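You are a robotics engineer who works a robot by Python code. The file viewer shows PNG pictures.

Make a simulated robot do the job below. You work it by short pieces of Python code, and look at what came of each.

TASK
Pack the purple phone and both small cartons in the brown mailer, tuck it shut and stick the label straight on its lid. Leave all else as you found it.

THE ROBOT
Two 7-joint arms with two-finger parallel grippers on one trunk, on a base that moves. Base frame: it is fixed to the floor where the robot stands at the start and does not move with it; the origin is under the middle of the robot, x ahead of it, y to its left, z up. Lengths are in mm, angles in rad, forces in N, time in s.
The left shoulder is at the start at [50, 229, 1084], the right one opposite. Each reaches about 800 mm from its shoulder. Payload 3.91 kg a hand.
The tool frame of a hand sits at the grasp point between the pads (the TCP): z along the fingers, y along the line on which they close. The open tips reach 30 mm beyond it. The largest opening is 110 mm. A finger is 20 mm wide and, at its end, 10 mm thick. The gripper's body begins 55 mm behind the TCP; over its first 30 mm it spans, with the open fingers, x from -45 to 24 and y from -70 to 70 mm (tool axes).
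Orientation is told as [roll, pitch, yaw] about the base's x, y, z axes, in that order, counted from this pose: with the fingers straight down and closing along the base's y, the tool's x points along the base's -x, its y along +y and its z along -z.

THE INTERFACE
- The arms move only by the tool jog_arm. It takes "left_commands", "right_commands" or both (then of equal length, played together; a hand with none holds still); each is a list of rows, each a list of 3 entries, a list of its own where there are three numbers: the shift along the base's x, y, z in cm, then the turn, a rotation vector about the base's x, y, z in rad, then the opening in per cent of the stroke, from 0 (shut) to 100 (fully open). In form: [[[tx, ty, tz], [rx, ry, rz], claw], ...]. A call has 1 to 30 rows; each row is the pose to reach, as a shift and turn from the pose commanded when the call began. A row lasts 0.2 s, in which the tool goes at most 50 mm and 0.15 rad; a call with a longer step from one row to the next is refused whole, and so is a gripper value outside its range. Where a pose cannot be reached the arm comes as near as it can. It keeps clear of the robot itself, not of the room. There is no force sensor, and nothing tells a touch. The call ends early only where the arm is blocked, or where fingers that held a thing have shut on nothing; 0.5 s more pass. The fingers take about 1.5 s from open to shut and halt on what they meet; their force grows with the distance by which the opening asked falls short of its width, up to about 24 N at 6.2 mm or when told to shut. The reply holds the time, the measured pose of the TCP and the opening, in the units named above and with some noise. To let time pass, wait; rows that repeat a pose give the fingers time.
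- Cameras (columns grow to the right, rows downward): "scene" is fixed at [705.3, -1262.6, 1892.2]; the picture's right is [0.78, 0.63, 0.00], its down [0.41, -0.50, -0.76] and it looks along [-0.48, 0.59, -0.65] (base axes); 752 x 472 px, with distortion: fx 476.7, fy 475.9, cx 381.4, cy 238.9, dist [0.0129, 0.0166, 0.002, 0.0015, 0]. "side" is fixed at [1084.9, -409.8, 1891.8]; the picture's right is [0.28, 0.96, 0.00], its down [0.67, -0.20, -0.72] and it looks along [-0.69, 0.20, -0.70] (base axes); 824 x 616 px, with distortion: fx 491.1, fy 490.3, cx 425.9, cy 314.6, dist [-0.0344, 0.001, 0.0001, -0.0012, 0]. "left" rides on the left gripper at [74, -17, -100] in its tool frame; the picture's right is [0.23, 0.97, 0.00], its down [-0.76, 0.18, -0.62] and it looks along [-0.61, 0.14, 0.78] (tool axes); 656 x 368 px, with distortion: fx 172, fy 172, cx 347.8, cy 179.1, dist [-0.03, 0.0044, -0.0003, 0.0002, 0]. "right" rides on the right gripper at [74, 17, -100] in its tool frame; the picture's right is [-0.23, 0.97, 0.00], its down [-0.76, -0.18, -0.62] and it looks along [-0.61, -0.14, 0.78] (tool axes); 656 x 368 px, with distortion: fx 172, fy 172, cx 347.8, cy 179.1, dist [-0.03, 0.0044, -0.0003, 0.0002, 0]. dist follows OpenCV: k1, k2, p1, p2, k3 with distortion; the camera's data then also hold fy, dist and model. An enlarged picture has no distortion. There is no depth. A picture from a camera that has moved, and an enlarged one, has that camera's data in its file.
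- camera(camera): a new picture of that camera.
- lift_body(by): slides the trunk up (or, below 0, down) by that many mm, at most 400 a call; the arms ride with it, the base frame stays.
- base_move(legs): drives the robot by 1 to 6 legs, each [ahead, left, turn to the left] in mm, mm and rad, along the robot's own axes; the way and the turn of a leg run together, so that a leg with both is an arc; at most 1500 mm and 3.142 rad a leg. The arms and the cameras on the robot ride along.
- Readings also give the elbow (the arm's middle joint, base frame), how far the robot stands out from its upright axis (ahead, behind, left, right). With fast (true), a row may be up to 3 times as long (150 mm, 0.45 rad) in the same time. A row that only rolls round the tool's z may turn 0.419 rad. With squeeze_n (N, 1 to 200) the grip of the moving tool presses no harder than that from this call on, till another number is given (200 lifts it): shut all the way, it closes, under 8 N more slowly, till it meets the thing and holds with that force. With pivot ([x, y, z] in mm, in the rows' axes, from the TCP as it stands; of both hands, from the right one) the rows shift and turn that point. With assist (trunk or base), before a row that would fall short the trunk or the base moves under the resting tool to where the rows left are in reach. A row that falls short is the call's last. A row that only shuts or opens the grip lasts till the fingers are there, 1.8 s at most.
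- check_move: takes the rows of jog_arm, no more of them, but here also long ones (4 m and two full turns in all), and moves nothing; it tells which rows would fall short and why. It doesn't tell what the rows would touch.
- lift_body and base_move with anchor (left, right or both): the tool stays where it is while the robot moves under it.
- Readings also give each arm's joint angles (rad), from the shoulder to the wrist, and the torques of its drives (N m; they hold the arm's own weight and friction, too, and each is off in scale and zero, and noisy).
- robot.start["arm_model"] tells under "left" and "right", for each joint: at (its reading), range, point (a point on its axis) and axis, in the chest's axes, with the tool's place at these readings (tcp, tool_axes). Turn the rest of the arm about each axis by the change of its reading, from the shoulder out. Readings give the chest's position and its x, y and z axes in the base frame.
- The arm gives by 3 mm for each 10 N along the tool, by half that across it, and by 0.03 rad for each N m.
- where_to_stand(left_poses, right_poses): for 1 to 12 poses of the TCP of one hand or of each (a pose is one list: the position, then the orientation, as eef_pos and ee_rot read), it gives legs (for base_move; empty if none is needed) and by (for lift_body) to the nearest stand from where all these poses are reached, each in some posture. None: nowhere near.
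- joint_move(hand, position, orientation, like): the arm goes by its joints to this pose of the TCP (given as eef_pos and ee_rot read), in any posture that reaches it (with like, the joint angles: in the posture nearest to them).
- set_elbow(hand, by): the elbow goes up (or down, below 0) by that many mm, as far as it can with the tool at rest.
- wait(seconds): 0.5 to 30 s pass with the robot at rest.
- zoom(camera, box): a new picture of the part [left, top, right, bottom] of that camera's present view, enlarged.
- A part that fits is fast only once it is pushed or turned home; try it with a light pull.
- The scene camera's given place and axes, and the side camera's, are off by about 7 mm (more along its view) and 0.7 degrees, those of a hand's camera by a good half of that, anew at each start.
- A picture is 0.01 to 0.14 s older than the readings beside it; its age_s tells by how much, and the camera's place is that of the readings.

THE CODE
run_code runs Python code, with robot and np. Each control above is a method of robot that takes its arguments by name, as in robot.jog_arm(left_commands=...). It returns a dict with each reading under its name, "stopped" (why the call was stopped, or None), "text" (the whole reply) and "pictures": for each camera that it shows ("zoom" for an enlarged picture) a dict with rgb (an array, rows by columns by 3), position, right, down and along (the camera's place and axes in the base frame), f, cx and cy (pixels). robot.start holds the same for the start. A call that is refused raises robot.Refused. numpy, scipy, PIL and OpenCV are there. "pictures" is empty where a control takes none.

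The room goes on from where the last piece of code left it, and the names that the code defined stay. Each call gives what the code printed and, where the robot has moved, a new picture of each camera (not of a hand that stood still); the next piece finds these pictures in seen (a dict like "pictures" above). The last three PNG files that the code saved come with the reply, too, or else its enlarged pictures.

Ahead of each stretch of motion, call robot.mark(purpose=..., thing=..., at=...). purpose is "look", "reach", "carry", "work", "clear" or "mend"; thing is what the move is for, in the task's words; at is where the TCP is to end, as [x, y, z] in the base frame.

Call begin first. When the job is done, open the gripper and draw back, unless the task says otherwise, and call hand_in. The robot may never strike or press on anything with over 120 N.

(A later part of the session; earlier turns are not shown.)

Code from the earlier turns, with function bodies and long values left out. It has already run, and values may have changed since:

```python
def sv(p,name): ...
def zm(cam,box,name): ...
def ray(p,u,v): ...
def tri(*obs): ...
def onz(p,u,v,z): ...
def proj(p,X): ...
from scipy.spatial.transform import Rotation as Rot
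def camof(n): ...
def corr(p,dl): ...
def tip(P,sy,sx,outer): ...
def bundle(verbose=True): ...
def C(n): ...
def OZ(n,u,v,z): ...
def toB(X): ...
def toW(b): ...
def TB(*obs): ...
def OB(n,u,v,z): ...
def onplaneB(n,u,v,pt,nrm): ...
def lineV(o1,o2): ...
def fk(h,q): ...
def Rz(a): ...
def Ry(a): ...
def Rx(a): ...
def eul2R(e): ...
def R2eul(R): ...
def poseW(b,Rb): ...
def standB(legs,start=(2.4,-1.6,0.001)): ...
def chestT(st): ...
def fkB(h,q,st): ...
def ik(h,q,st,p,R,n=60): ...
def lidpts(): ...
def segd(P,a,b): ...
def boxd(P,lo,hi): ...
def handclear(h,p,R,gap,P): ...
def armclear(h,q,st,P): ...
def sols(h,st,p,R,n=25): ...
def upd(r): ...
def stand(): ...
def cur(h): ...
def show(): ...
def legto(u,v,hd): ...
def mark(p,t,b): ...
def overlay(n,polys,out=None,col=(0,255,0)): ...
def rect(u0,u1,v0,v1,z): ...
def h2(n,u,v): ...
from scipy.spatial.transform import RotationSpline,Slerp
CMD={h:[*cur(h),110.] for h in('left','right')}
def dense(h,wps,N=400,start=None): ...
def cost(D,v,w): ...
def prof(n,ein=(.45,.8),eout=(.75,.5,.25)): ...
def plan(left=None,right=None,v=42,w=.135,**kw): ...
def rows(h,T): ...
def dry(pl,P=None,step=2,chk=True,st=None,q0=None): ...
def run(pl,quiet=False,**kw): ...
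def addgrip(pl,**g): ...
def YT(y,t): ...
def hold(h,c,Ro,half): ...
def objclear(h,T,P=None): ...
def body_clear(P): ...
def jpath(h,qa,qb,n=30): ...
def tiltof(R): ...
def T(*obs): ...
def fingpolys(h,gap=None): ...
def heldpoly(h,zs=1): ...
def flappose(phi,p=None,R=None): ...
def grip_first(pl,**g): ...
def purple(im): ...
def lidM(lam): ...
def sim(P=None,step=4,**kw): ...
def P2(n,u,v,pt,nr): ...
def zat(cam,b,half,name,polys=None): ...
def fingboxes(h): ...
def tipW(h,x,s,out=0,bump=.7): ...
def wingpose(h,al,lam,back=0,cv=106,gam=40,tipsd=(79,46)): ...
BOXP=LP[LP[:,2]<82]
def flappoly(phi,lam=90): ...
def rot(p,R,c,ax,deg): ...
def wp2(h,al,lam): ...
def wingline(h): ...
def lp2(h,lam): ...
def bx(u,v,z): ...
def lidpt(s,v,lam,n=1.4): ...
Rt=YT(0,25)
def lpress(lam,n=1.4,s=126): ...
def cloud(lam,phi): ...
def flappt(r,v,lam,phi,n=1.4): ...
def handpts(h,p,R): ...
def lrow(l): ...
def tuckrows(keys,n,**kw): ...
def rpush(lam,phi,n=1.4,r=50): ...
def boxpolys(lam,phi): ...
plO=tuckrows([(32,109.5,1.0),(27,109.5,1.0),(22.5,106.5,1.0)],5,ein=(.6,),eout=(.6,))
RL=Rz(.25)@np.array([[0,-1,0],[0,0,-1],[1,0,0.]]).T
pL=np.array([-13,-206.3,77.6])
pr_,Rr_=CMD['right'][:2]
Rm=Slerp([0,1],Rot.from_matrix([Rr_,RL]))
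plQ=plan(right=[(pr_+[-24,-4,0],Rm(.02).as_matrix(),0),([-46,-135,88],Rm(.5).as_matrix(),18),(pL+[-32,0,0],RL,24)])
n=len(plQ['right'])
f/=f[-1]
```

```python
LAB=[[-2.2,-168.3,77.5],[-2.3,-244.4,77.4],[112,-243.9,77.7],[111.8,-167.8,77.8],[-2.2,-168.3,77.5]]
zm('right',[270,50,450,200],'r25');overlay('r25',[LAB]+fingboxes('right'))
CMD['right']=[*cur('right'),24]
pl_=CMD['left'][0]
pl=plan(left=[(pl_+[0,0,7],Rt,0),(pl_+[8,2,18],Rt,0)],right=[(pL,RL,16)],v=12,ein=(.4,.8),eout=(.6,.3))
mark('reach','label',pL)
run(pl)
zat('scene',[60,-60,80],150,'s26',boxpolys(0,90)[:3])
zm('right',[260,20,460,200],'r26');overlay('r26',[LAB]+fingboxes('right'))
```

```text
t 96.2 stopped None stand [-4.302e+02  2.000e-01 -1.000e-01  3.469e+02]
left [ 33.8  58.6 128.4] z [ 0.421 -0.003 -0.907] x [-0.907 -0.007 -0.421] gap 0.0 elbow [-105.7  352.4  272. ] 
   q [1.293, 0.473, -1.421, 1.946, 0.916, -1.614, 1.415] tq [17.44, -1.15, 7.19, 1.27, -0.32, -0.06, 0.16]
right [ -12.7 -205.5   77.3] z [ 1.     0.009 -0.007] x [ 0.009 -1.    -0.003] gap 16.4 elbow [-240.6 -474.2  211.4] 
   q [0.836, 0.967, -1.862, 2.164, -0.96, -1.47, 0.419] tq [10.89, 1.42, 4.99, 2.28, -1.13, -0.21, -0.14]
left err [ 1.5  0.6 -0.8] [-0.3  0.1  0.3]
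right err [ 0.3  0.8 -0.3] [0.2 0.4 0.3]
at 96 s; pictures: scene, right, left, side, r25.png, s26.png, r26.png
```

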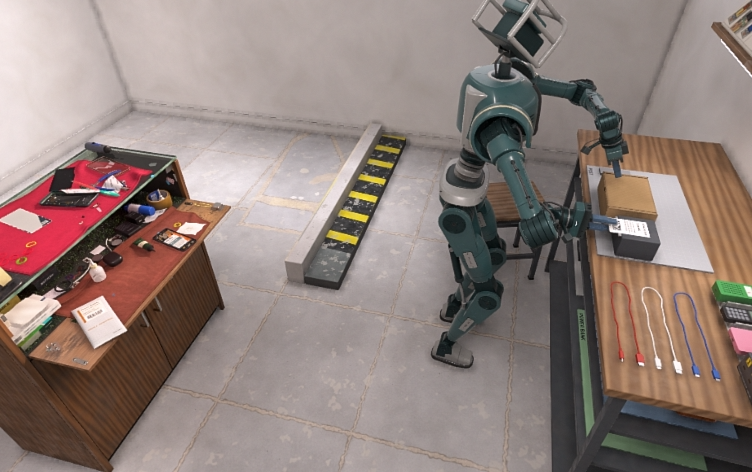

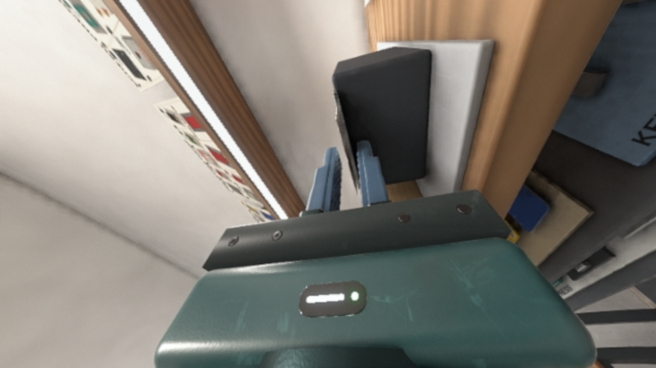

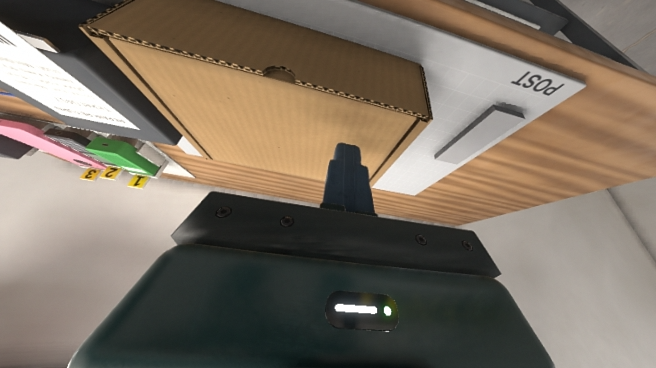

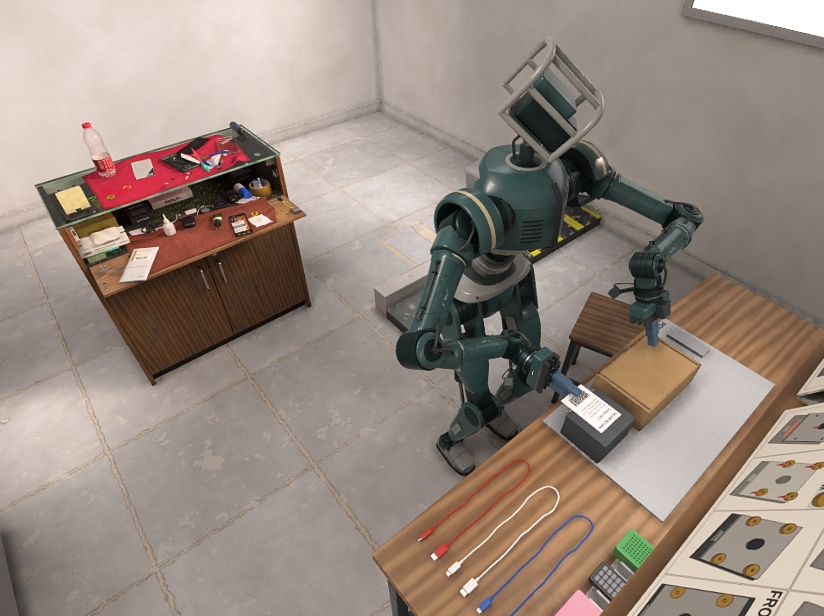

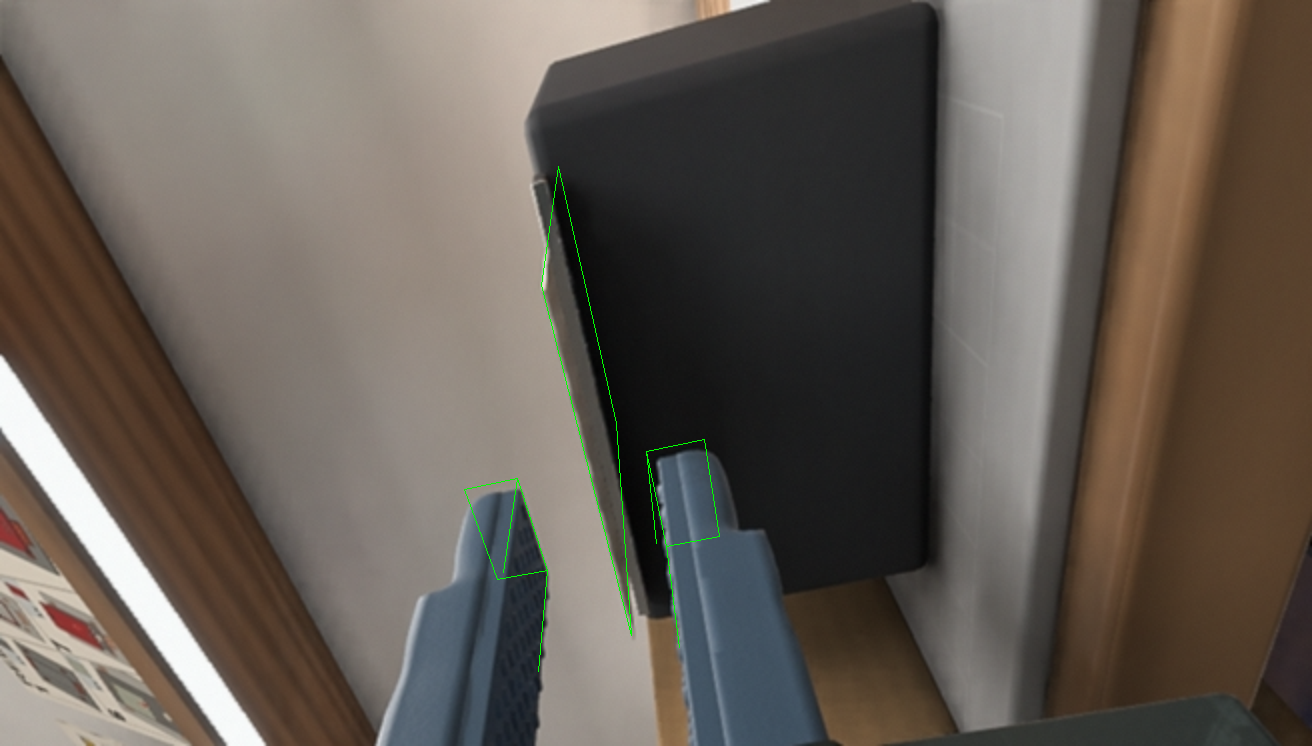

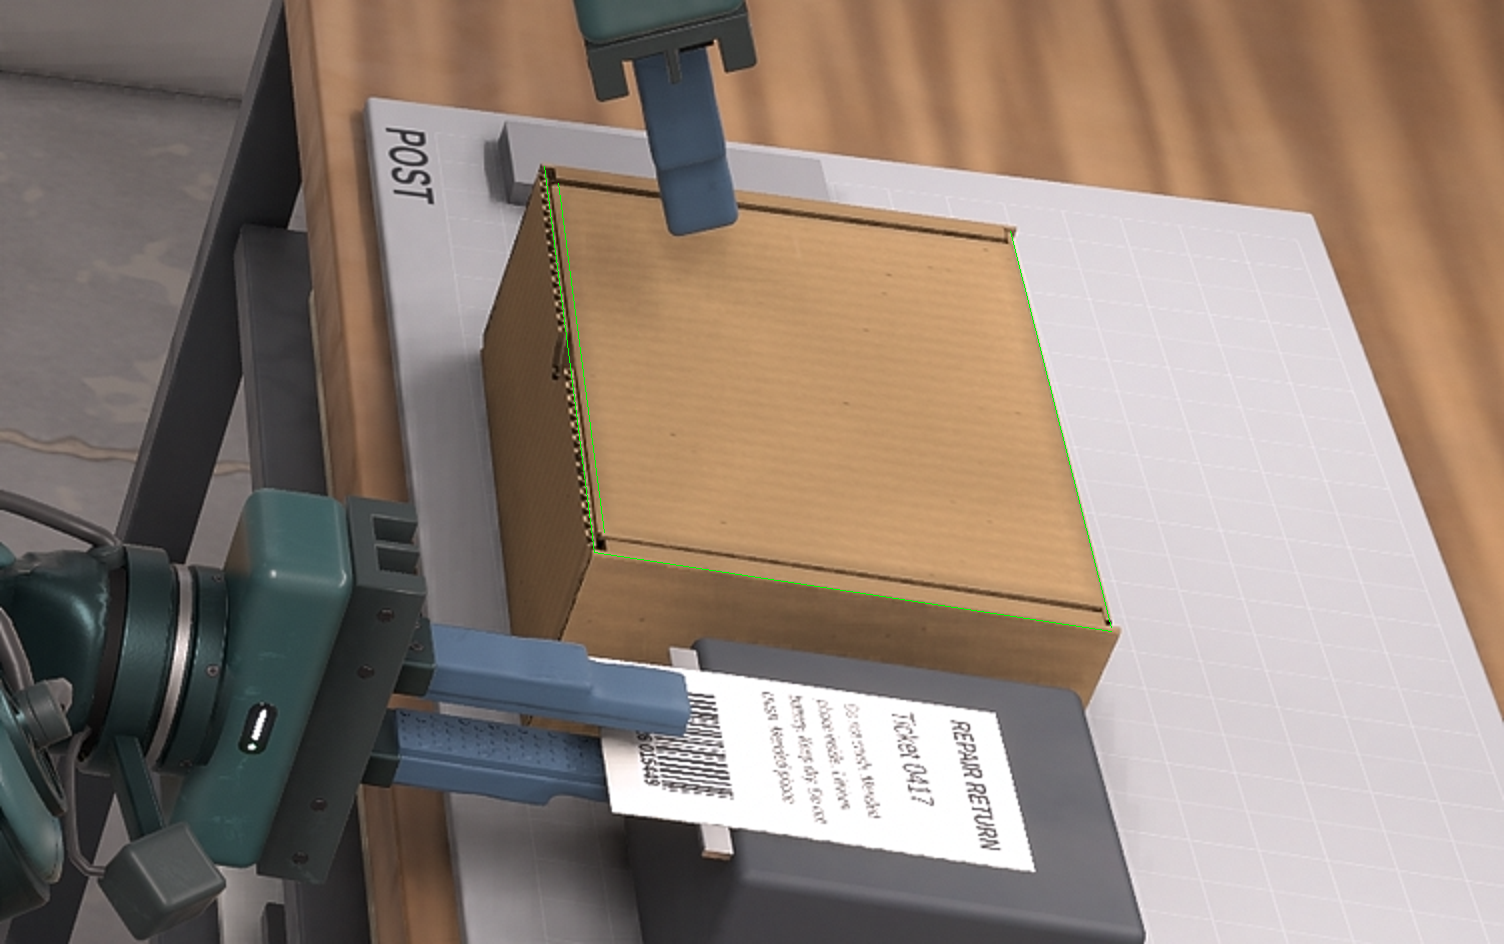

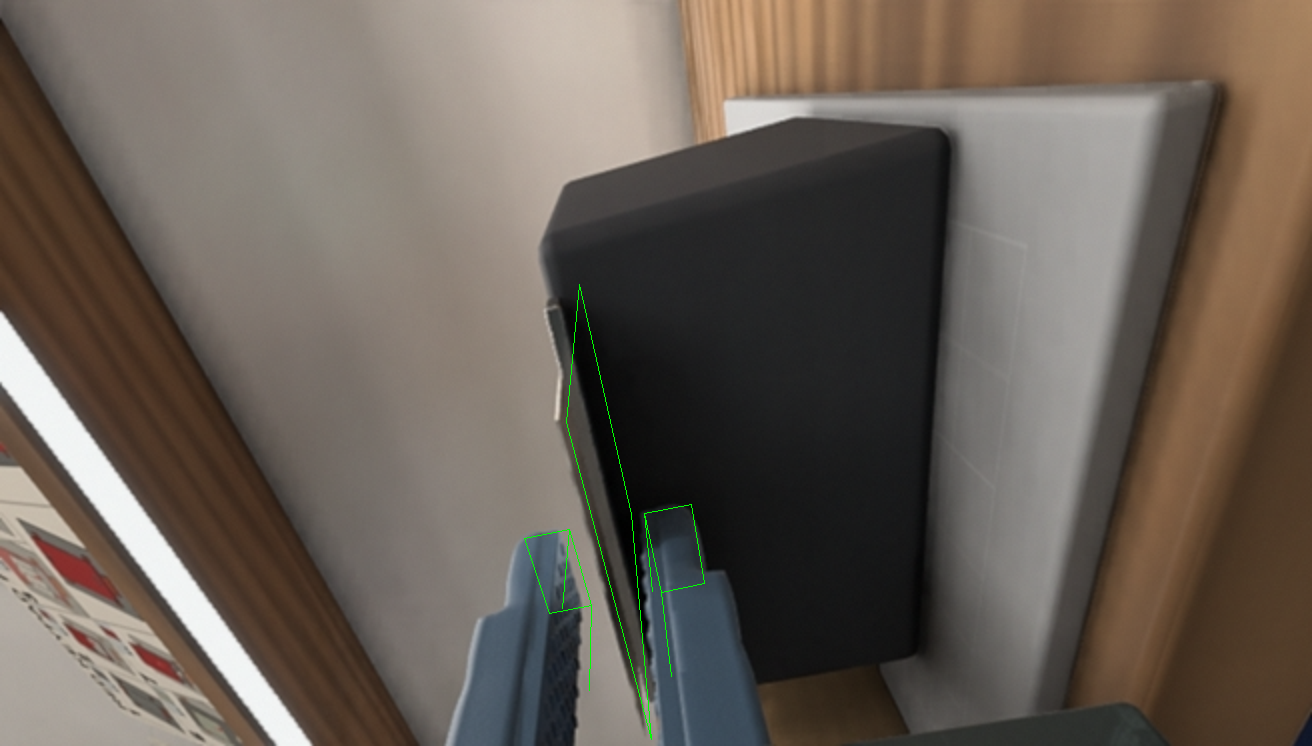

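```python
p0_=CMD['right'][0]+[0,0,1.0]
mark('reach','label',p0_)
run({'right':[[p0_,RL,12],[p0_,RL,0]]},squeeze_n=200)
GL=cur('right');hold('right',[54.8,-206.1,77.8],Rz(.25),[57.1,38.05,.25])
mark('carry','label',[14,0,102])
pl=plan(right=[(p0_+[-2,0,9],Ry(3.5)@RL,0),(p0_+[-3,4,34],Ry(7)@RL,0)],v=12,ein=(.25,.5,.8),eout=(.6,))
run(pl)
zat('scene',[55,-200,90],110,'s27',[heldpoly('right')])
zat('side',[55,-200,90],120,'d27',[heldpoly('right')])
zm('right',[260,20,460,200],'r27')
```

```text
t 96.8 stopped None stand [-4.304e+02  3.000e-01 -1.000e-01  3.469e+02]
left [ 33.5  58.5 128.3] z [ 0.421 -0.003 -0.907] x [-0.907 -0.007 -0.421] gap 0.0 elbow [-105.7  352.4  272. ] 
   q [1.293, 0.473, -1.421, 1.946, 0.915, -1.614, 1.417] tq [16.86, -0.92, 7.21, 1.29, -0.32, -0.08, 0.16]
right [ -13.2 -205.5   79.9] z [1.    0.008 0.002] x [ 0.008 -1.     0.003] gap 0.1 elbow [-242.7 -472.5  214.6] 
   q [0.834, 0.965, -1.862, 2.161, -0.97, -1.471, 0.417] tq [10.87, 1.85, 4.82, 2.81, -0.9, -0.12, -0.2]
right err [-0.2  0.8  1.3] [-0.2 -0.1  0.2]
t 98.3 stopped None stand [-4.304e+02  3.000e-01 -1.000e-01  3.469e+02]
left [ 33.5  58.5 128.2] z [ 0.421 -0.003 -0.907] x [-0.907 -0.007 -0.421] gap 0.0 elbow [-105.7  352.4  272. ] 
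   q [1.293, 0.473, -1.421, 1.946, 0.916, -1.614, 1.417] tq [17.35, -0.25, 7.18, 1.19, -0.31, -0.09, 0.16]
right [ -16.5 -202.6  111. ] z [ 0.993  0.008 -0.12 ] x [ 0.008 -1.     0.003] gap 0.0 elbow [-247.9 -485.3  234.7] 
   q [0.902, 1.037, -1.806, 2.337, -0.757, -1.435, 0.276] tq [10.16, 1.14, 5.22, 2.37, -1.25, -0.13, -0.13]
right err [-0.5 -0.3 -1.6] [-0.2 -0.1  0.2]
at 98 s; pictures: scene, right, side, s27.png, d27.png, r27.png
```

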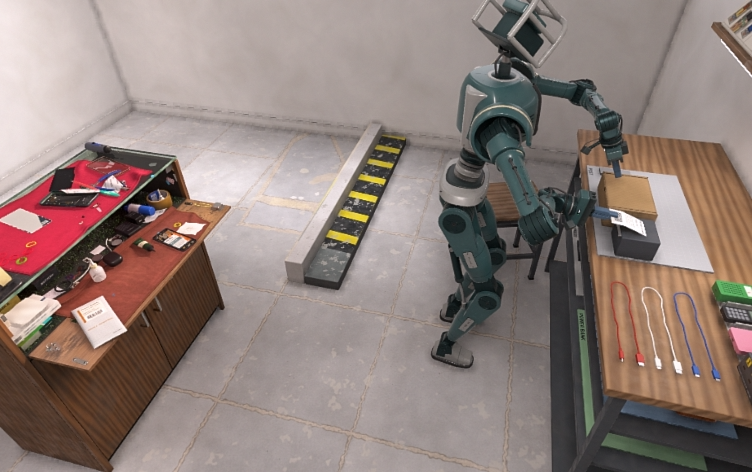

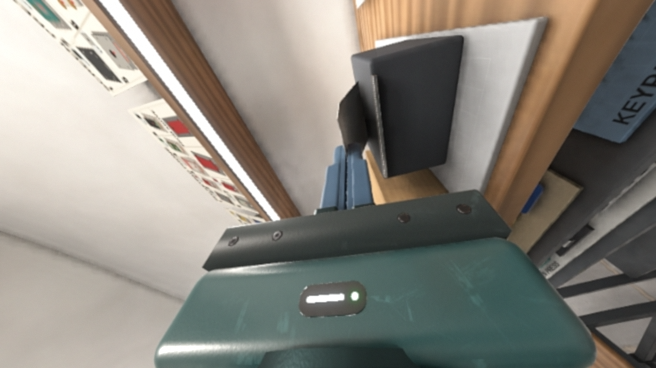

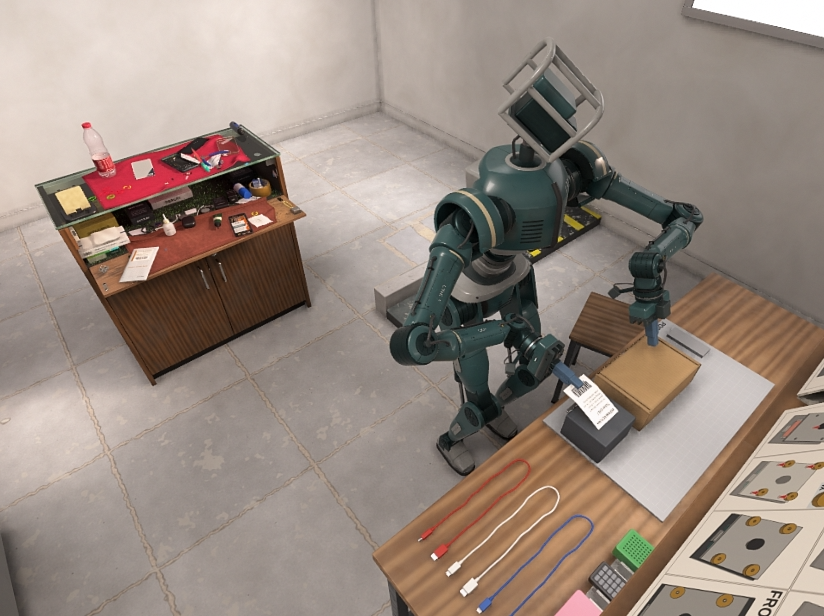

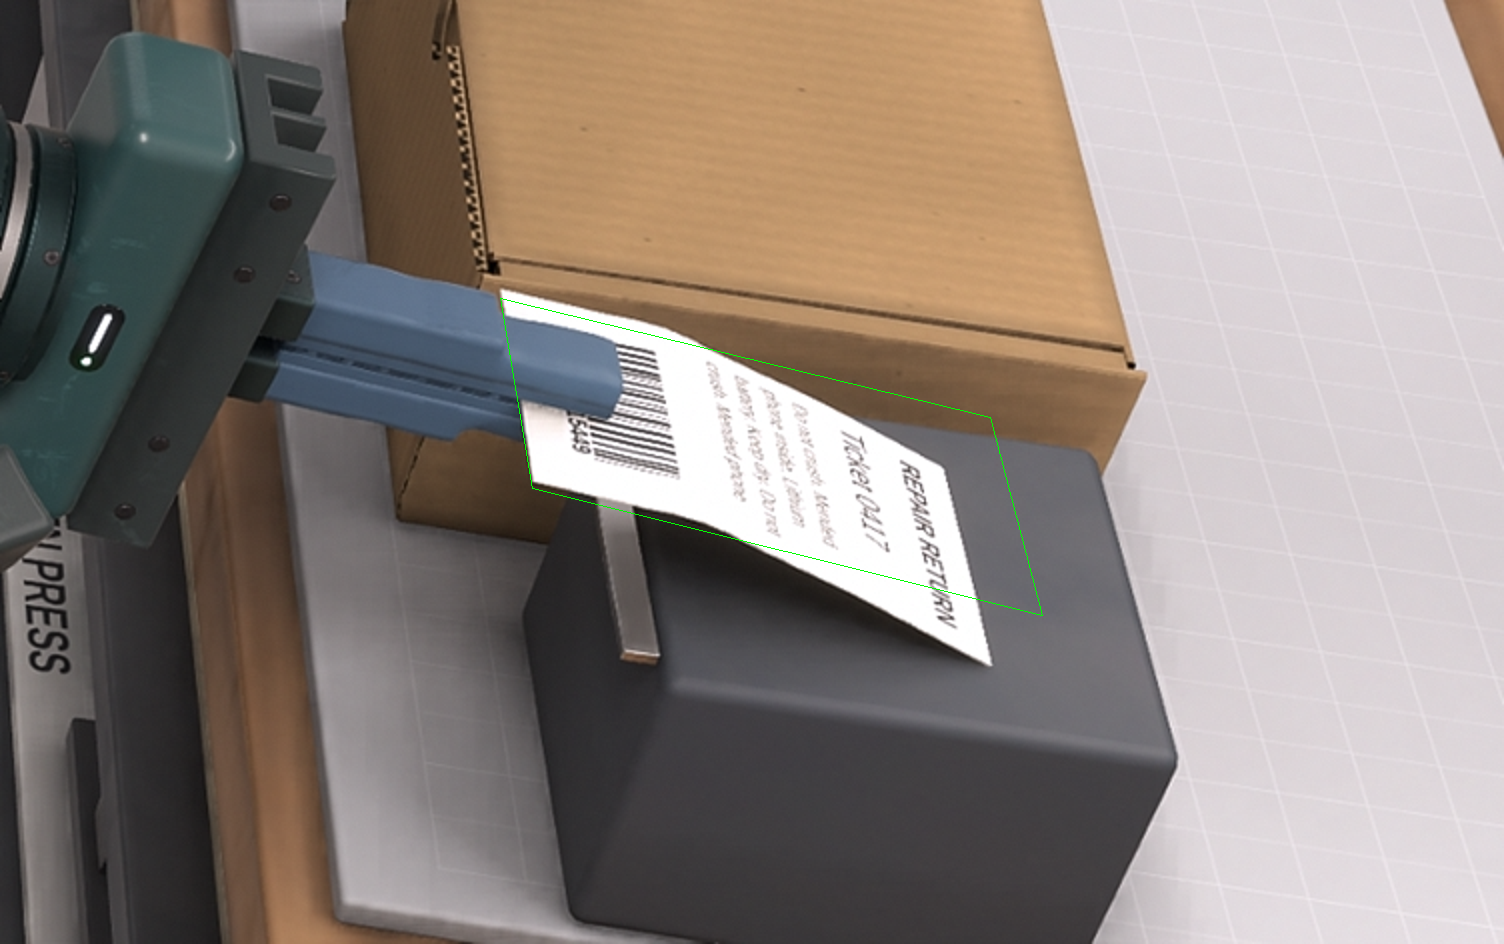

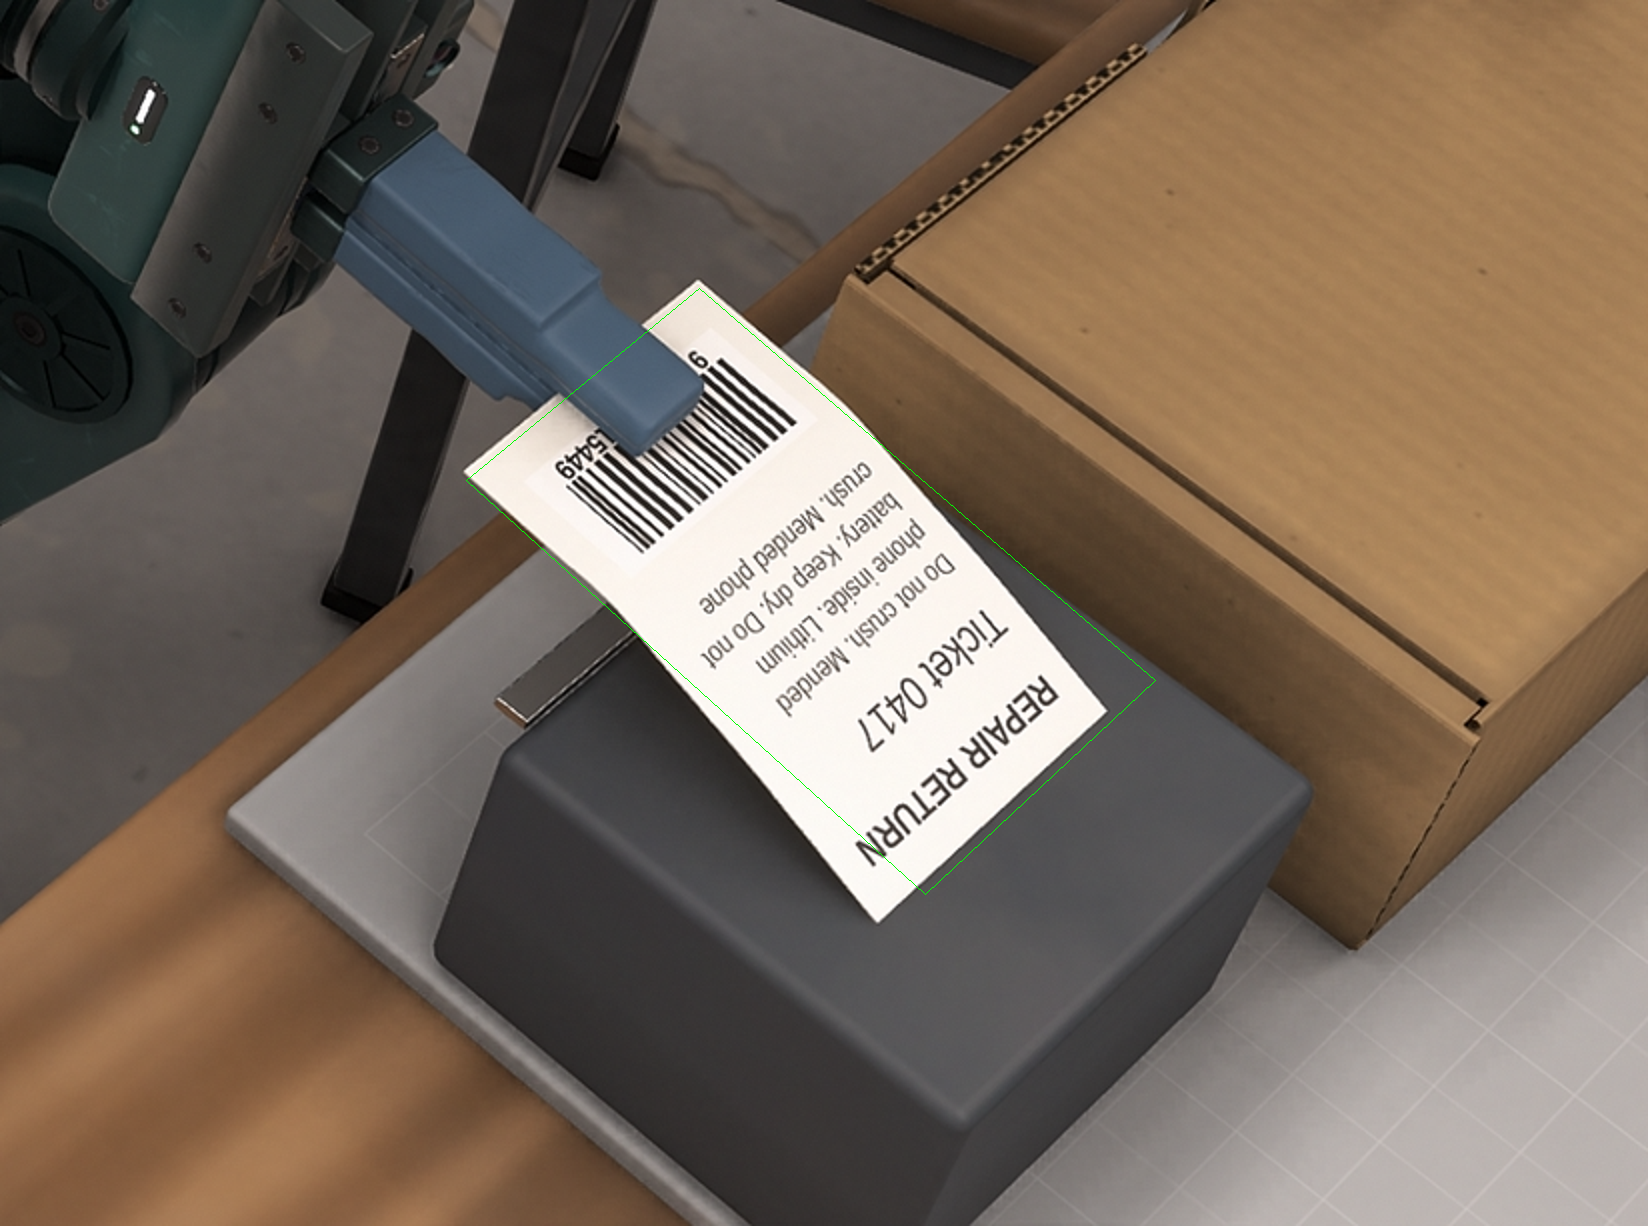

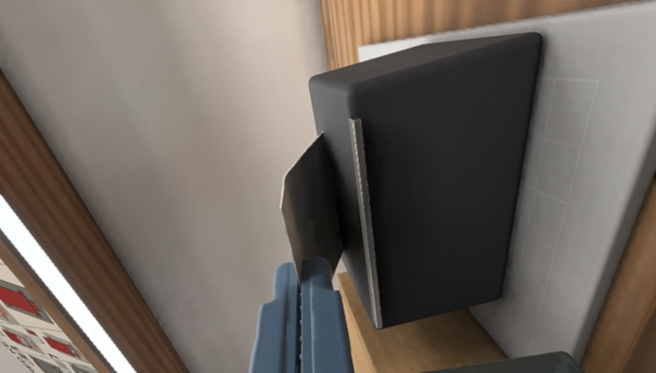

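```python
print([TB(h2('s27',*a),h2('d27',*b)) for a,b in[((500,289),(698,280)),((533,482),(464,471)),((992,665),(877,922)),((944,467),(1108,711))]])
p0_=CMD['right'][0]
pl=plan(right=[(p0_+[5,6,24],Ry(3)@RL,0),(p0_+[16,36,40],Ry(0)@RL,0)],v=20,eout=(.7,.4))
dry(pl,P=BOXP+[4,0,0],chk=False)
t=robot.check_move(right_commands=rows('right',pl['right']))['text'];print(t);assert 'every row' in t
mark('carry','label',[14,0,102])
run(pl)
zat('scene',[65,-165,115],110,'s28',[heldpoly('right')])
zat('side',[65,-165,115],120,'d28',[heldpoly('right')])
zm('right',[260,20,460,200],'r28')
```

```text
[(array([  -6.9, -165.9,  110.5]), [0.2, 0.2]), (array([  -6.5, -242.1,  110.4]), [0.2, 0.2]), (array([ 101.9, -242.1,   78.7]), [0.1, 0.1]), (array([ 102.1, -165.6,   78.6]), [0.1, 0.1])]
right 5 rows
  1 [ -12 -197  135] q [ 0.92  1.02 -1.78  2.35 -0.77 -1.47  0.25] e0 el [-240 -483  235] arm 192 {'body': 88, 'wrist': 121, 'cam': 161, 'fing': 80}
  3 [  -2 -173  151] q [ 0.94  0.92 -1.76  2.33 -0.77 -1.52  0.2 ] e0 el [-220 -465  225] arm 178 {'body': 65, 'wrist': 108, 'cam': 145, 'fing': 73}
  4 [   0 -166  153] q [ 0.94  0.9  -1.75  2.33 -0.76 -1.53  0.19] e0 el [-214 -459  221] arm 175 {'body': 60, 'wrist': 104, 'cam': 140, 'fing': 70}
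every row is in reach
t 99.7 stopped None stand [-4.302e+02  4.000e-01 -1.000e-01  3.466e+02]
left [ 33.7  58.7 128.1] z [ 0.421 -0.003 -0.907] x [-0.907 -0.007 -0.421] gap 0.0 elbow [-104.2  355.7  276.2] 
   q [1.311, 0.475, -1.438, 1.946, 0.927, -1.604, 1.426] tq [17.25, -0.27, 7.31, 1.12, -0.31, -0.04, 0.13]
right [  -0.7 -168.3  152.2] z [ 1.     0.001 -0.003] x [ 0.001 -1.     0.   ] gap 0.0 elbow [-213.1 -457.1  226.4] 
   q [0.956, 0.901, -1.763, 2.328, -0.757, -1.539, 0.192] tq [12.39, 0.65, 5.65, 2.61, -1.09, -0.02, -0.16]
right err [-0.7 -2.  -0.4] [-0.   0.2 -0.2]
at 100 s; pictures: scene, right, side, s28.png, d28.png, r28.png
```

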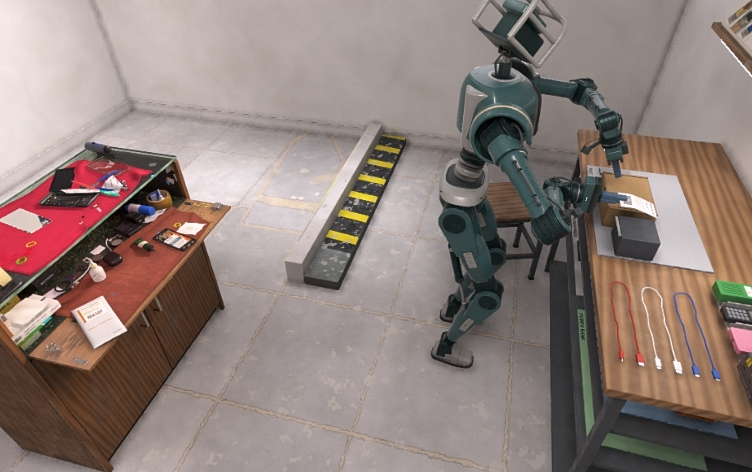

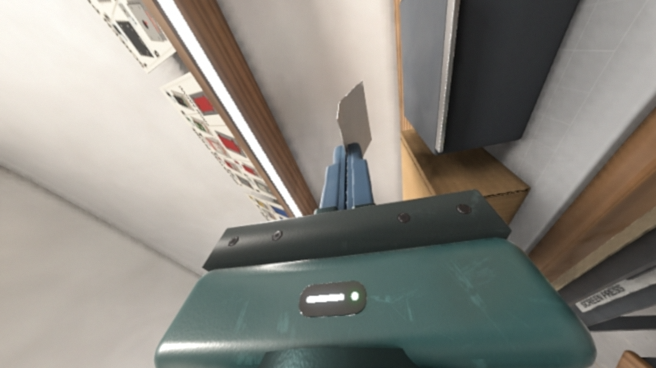

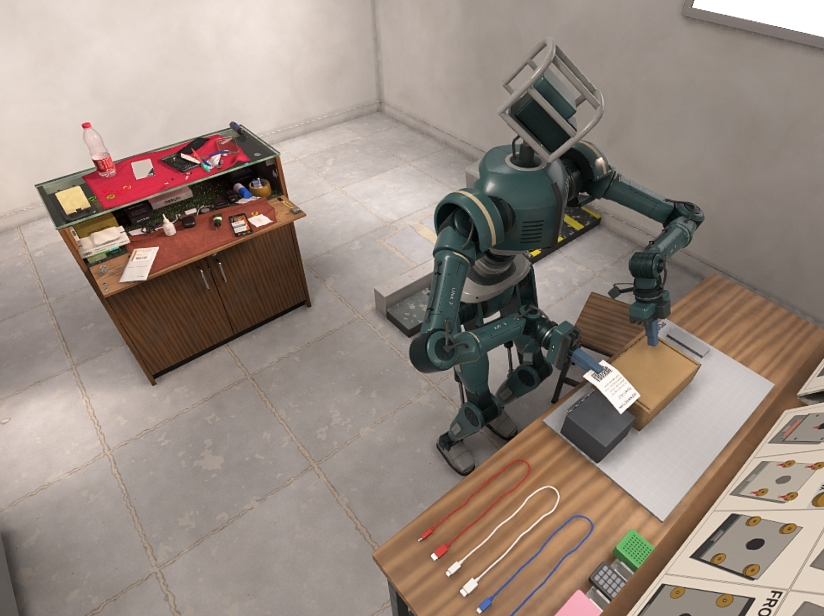

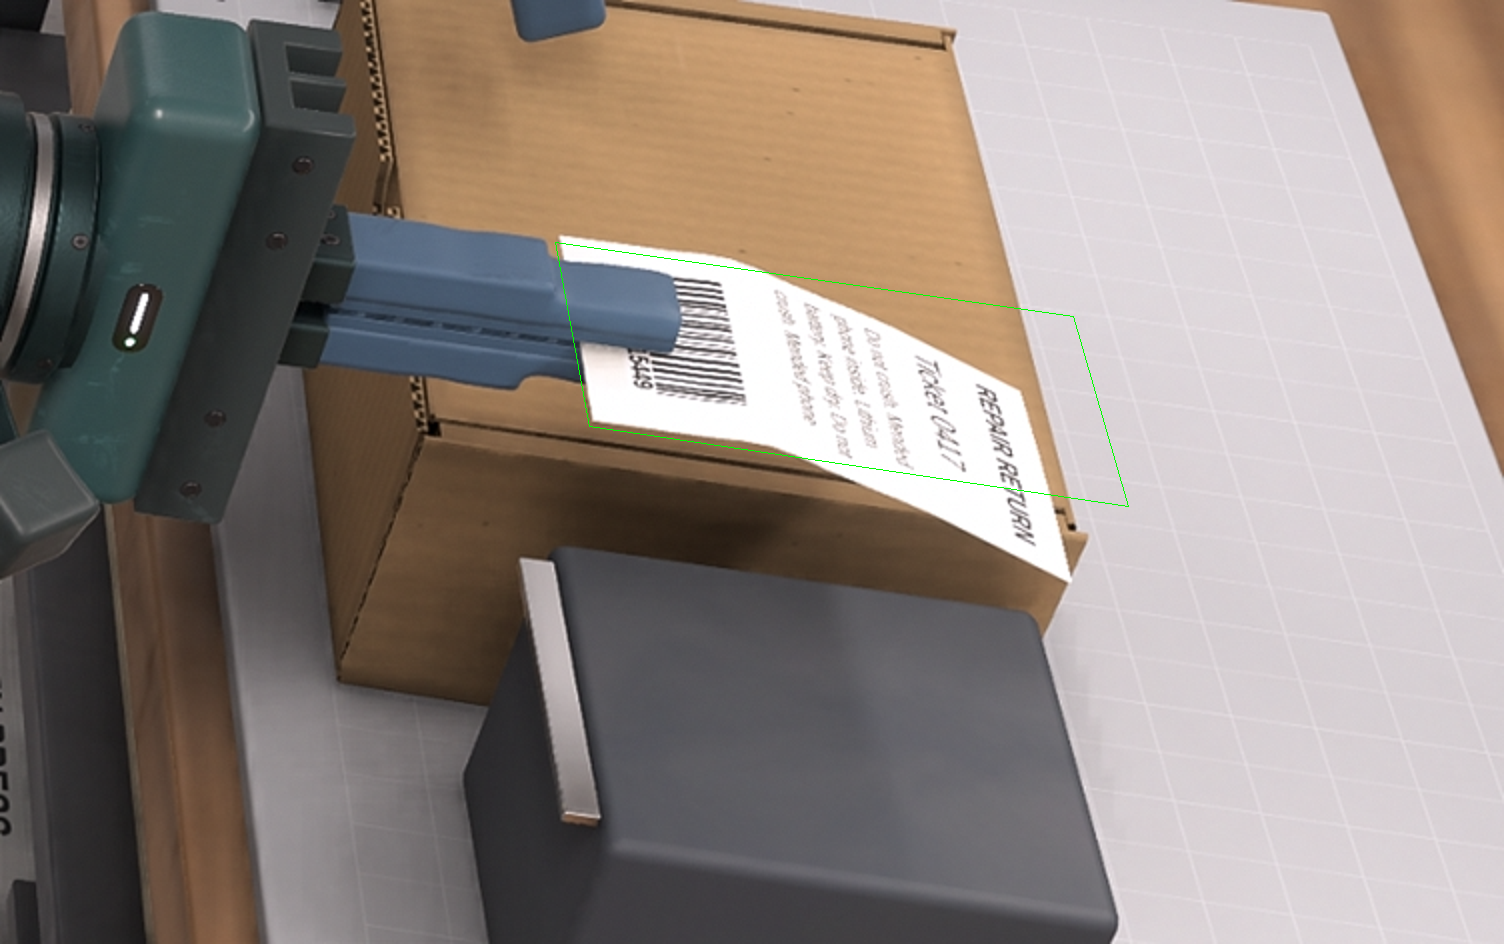

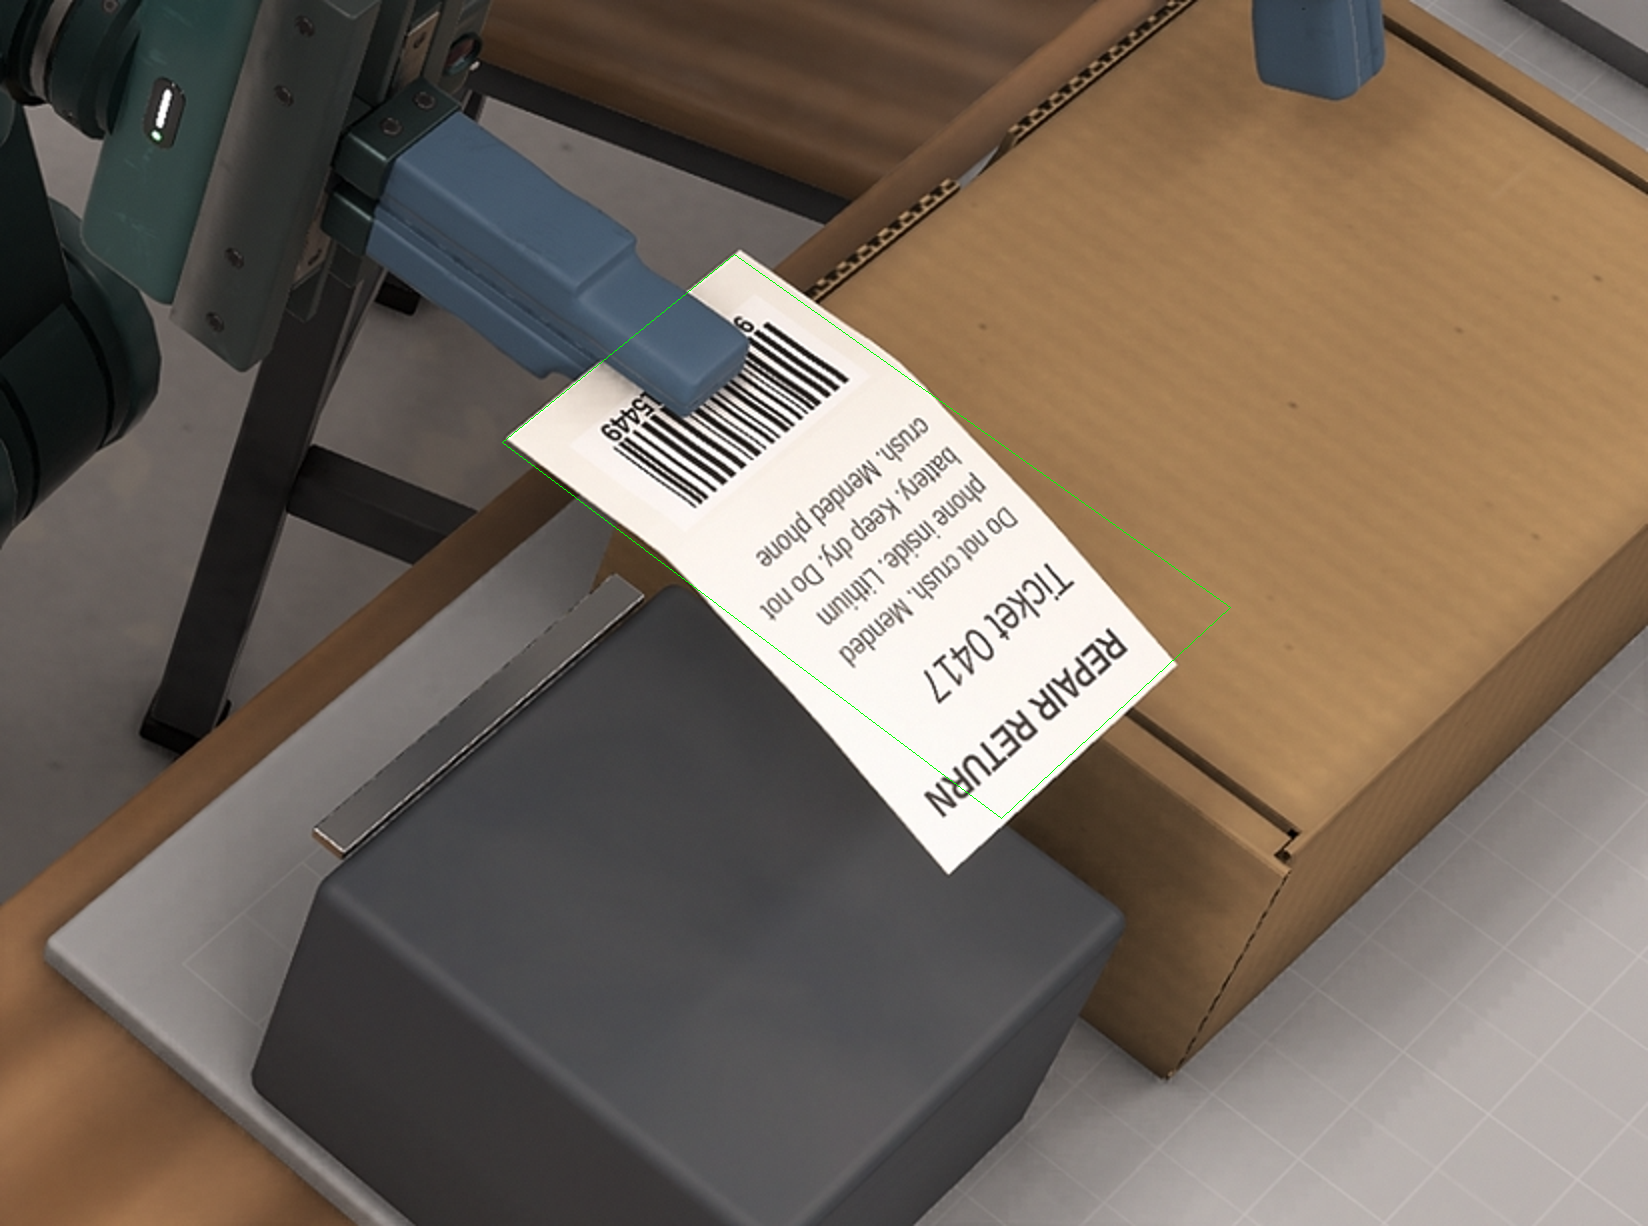

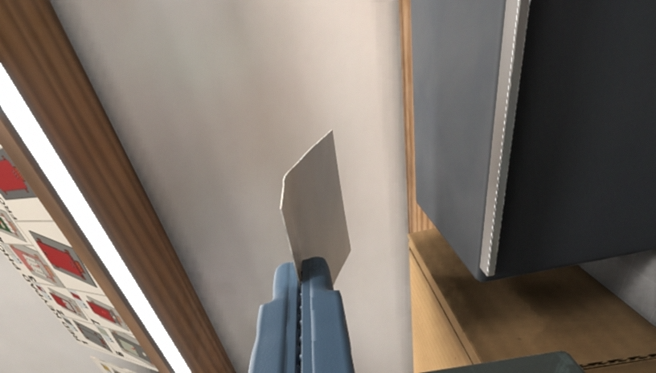

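```python
LC=np.array([TB(h2('s28',*a),h2('d28',*b))[0] for a,b in[((559,236),(739,249)),((591,421),(505,438)),((1070,581),(948,874)),((1020,391),(1177,664))]]);print(LC)
pN,RN=cur('right');print(pN)
def ang(d): return np.degrees(np.arctan2(d[1],d[0]))
print('label yaw',ang(LC[3]-LC[0]),ang(LC[2]-LC[1]),ang(LC[0]-LC[1])-90,ang(LC[3]-LC[2])-90)
BC=dict(fr=TB(h2('s24',594,553),h2('d24',530,590)),br=TB(h2('s24',1120,627),h2('d24',1001,930)),bl=TB(h2('s24',1016,228),h2('d24',1451,511)))
print(BC)
print('spots',TB(h2('s24',846,403),h2('d24',1002,583)),TB(h2('s24',673,434),h2('d24',770,524)),TB(h2('s24',723,522),h2('d24',706,627)),TB(h2('s24',889,275),h2('d24',1231,488)),TB(h2('s24',1018,412),h2('d24',1184,682)))
e=[OB(*h2('d24',*uv),80) for uv in[(580,590),(990,895),(1040,275),(1410,509),(570,552),(895,294)]];print(e,ang(e[1]-e[0]),ang(e[3]-e[2]),ang(e[5]-e[4])-90)
```

```text
[[  10.7 -130.8  152.2]
 [  10.1 -206.9  151.4]
 [ 120.  -207.2  127. ]
 [ 120.5 -131.1  127.4]]
[  -0.67178766 -168.2720675   152.2       ]
label yaw -0.15654545612045828 -0.156403013283243 -0.4517313455572065 -0.3764451712859511
{'fr': (array([   3. , -115.1,   79.7]), [0.2, 0.2]), 'br': (array([ 153.4, -115.6,   80.9]), [0.0, 0.0]), 'bl': (array([157.2, 116.1,  80.7]), [0.2, 0.2])}
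spots (array([88.3, -9.6, 80.9]), [0.1, 0.1]) (array([ 33.1, -41.5,  80.3]), [0.1, 0.1]) (array([ 43.2, -88.1,  80.2]), [0.2, 0.2]) (array([111.7,  73.8,  81. ]), [0.0, 0.0]) (array([140.6,  -2.4,  81.6]), [0.3, 0.3])
[array([  12.5, -104.5,   80. ]), array([ 145.3, -107.2,   80. ]), array([ 28.8, 108.5,  80. ]), array([149.1, 108. ,  80. ]), array([  2.2, -95. ,  80. ]), array([ 4.9, 67. , 80. ])] -1.1647386628126861 -0.2381357007288919 -0.9548412538721749
at 100 s; pictures: none, as the robot has not moved
```

```python
for h in CMD: CMD[h]=[*cur(h),0]
RN2=Rz(-.7)@RN;Rv=YT(-1,0)
pl=plan(right=[([12,-70,143],Rz(-.4)@RN,0),([18,2.6,122],RN2,0)],left=[([95,66,142],YT(-1,8),0),([119,66,140],Rv,0)],v=24,eout=(.75,.55,.35,.15))
n=len(pl['right']);plL=plan(left=[([95,66,142],YT(-1,8),0),([119,66,140],Rv,0)],v=26,w=.11)['left'];pl['left']=plL+[plL[-1]]*(n-len(plL))
hh=[int(min(handclear('right',b[0],b[1],0,handpts('left',a[0],a[1])).values())) for a,b in zip(pl['left'],pl['right'])];print(n,len(plL),hh)
t=robot.check_move(**{h+'_commands':rows(h,pl[h]) for h in CMD})['text'];print(t);assert 'every row' in t and min(hh)>25
mark('carry','label',[16.3,2.6,104])
run(pl)
TG=[bx(-72+a*57,b*38+1.2,.5) for a,b in((1,1),(1,-1),(-1,-1),(-1,1),(1,1))]
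zat('scene',[70,0,95],110,'s29',[TG])
zat('side',[70,0,95],120,'d29',[TG])
```

```text
11 7 [123, 119, 113, 100, 87, 76, 70, 68, 69, 71, 71]
every row is in reach
t 102.2 stopped None stand [-4.302e+02  3.000e-01 -1.000e-01  3.465e+02]
left [117.3  64.4 140.5] z [ 0.006  0.005 -1.   ] x [-1.     0.019 -0.006] gap 0.0 elbow [-78.5 292.2 298.7] 
   q [1.398, 0.264, -1.33, 1.22, 1.339, -1.695, 0.904] tq [22.12, -0.19, 6.79, 1.27, 0.14, -0.25, 0.15]
right [ 18.1   6.2 121.3] z [ 1.    -0.003 -0.003] x [-0.003 -1.     0.   ] gap 0.0 elbow [-145.5 -291.4  155.6] 
   q [0.902, 0.267, -1.724, 1.906, -0.707, -1.717, 0.07] tq [14.94, -2.08, 6.2, 2.31, -1.1, 0.04, -0.14]
left err [-1.7 -1.6  0.5] [ 0.3 -0.3 -0.1]
right err [ 0.1  3.6 -0.7] [ 0.  -0.   0.5]
at 102 s; pictures: scene, right, left, side, s29.png, d29.png
```

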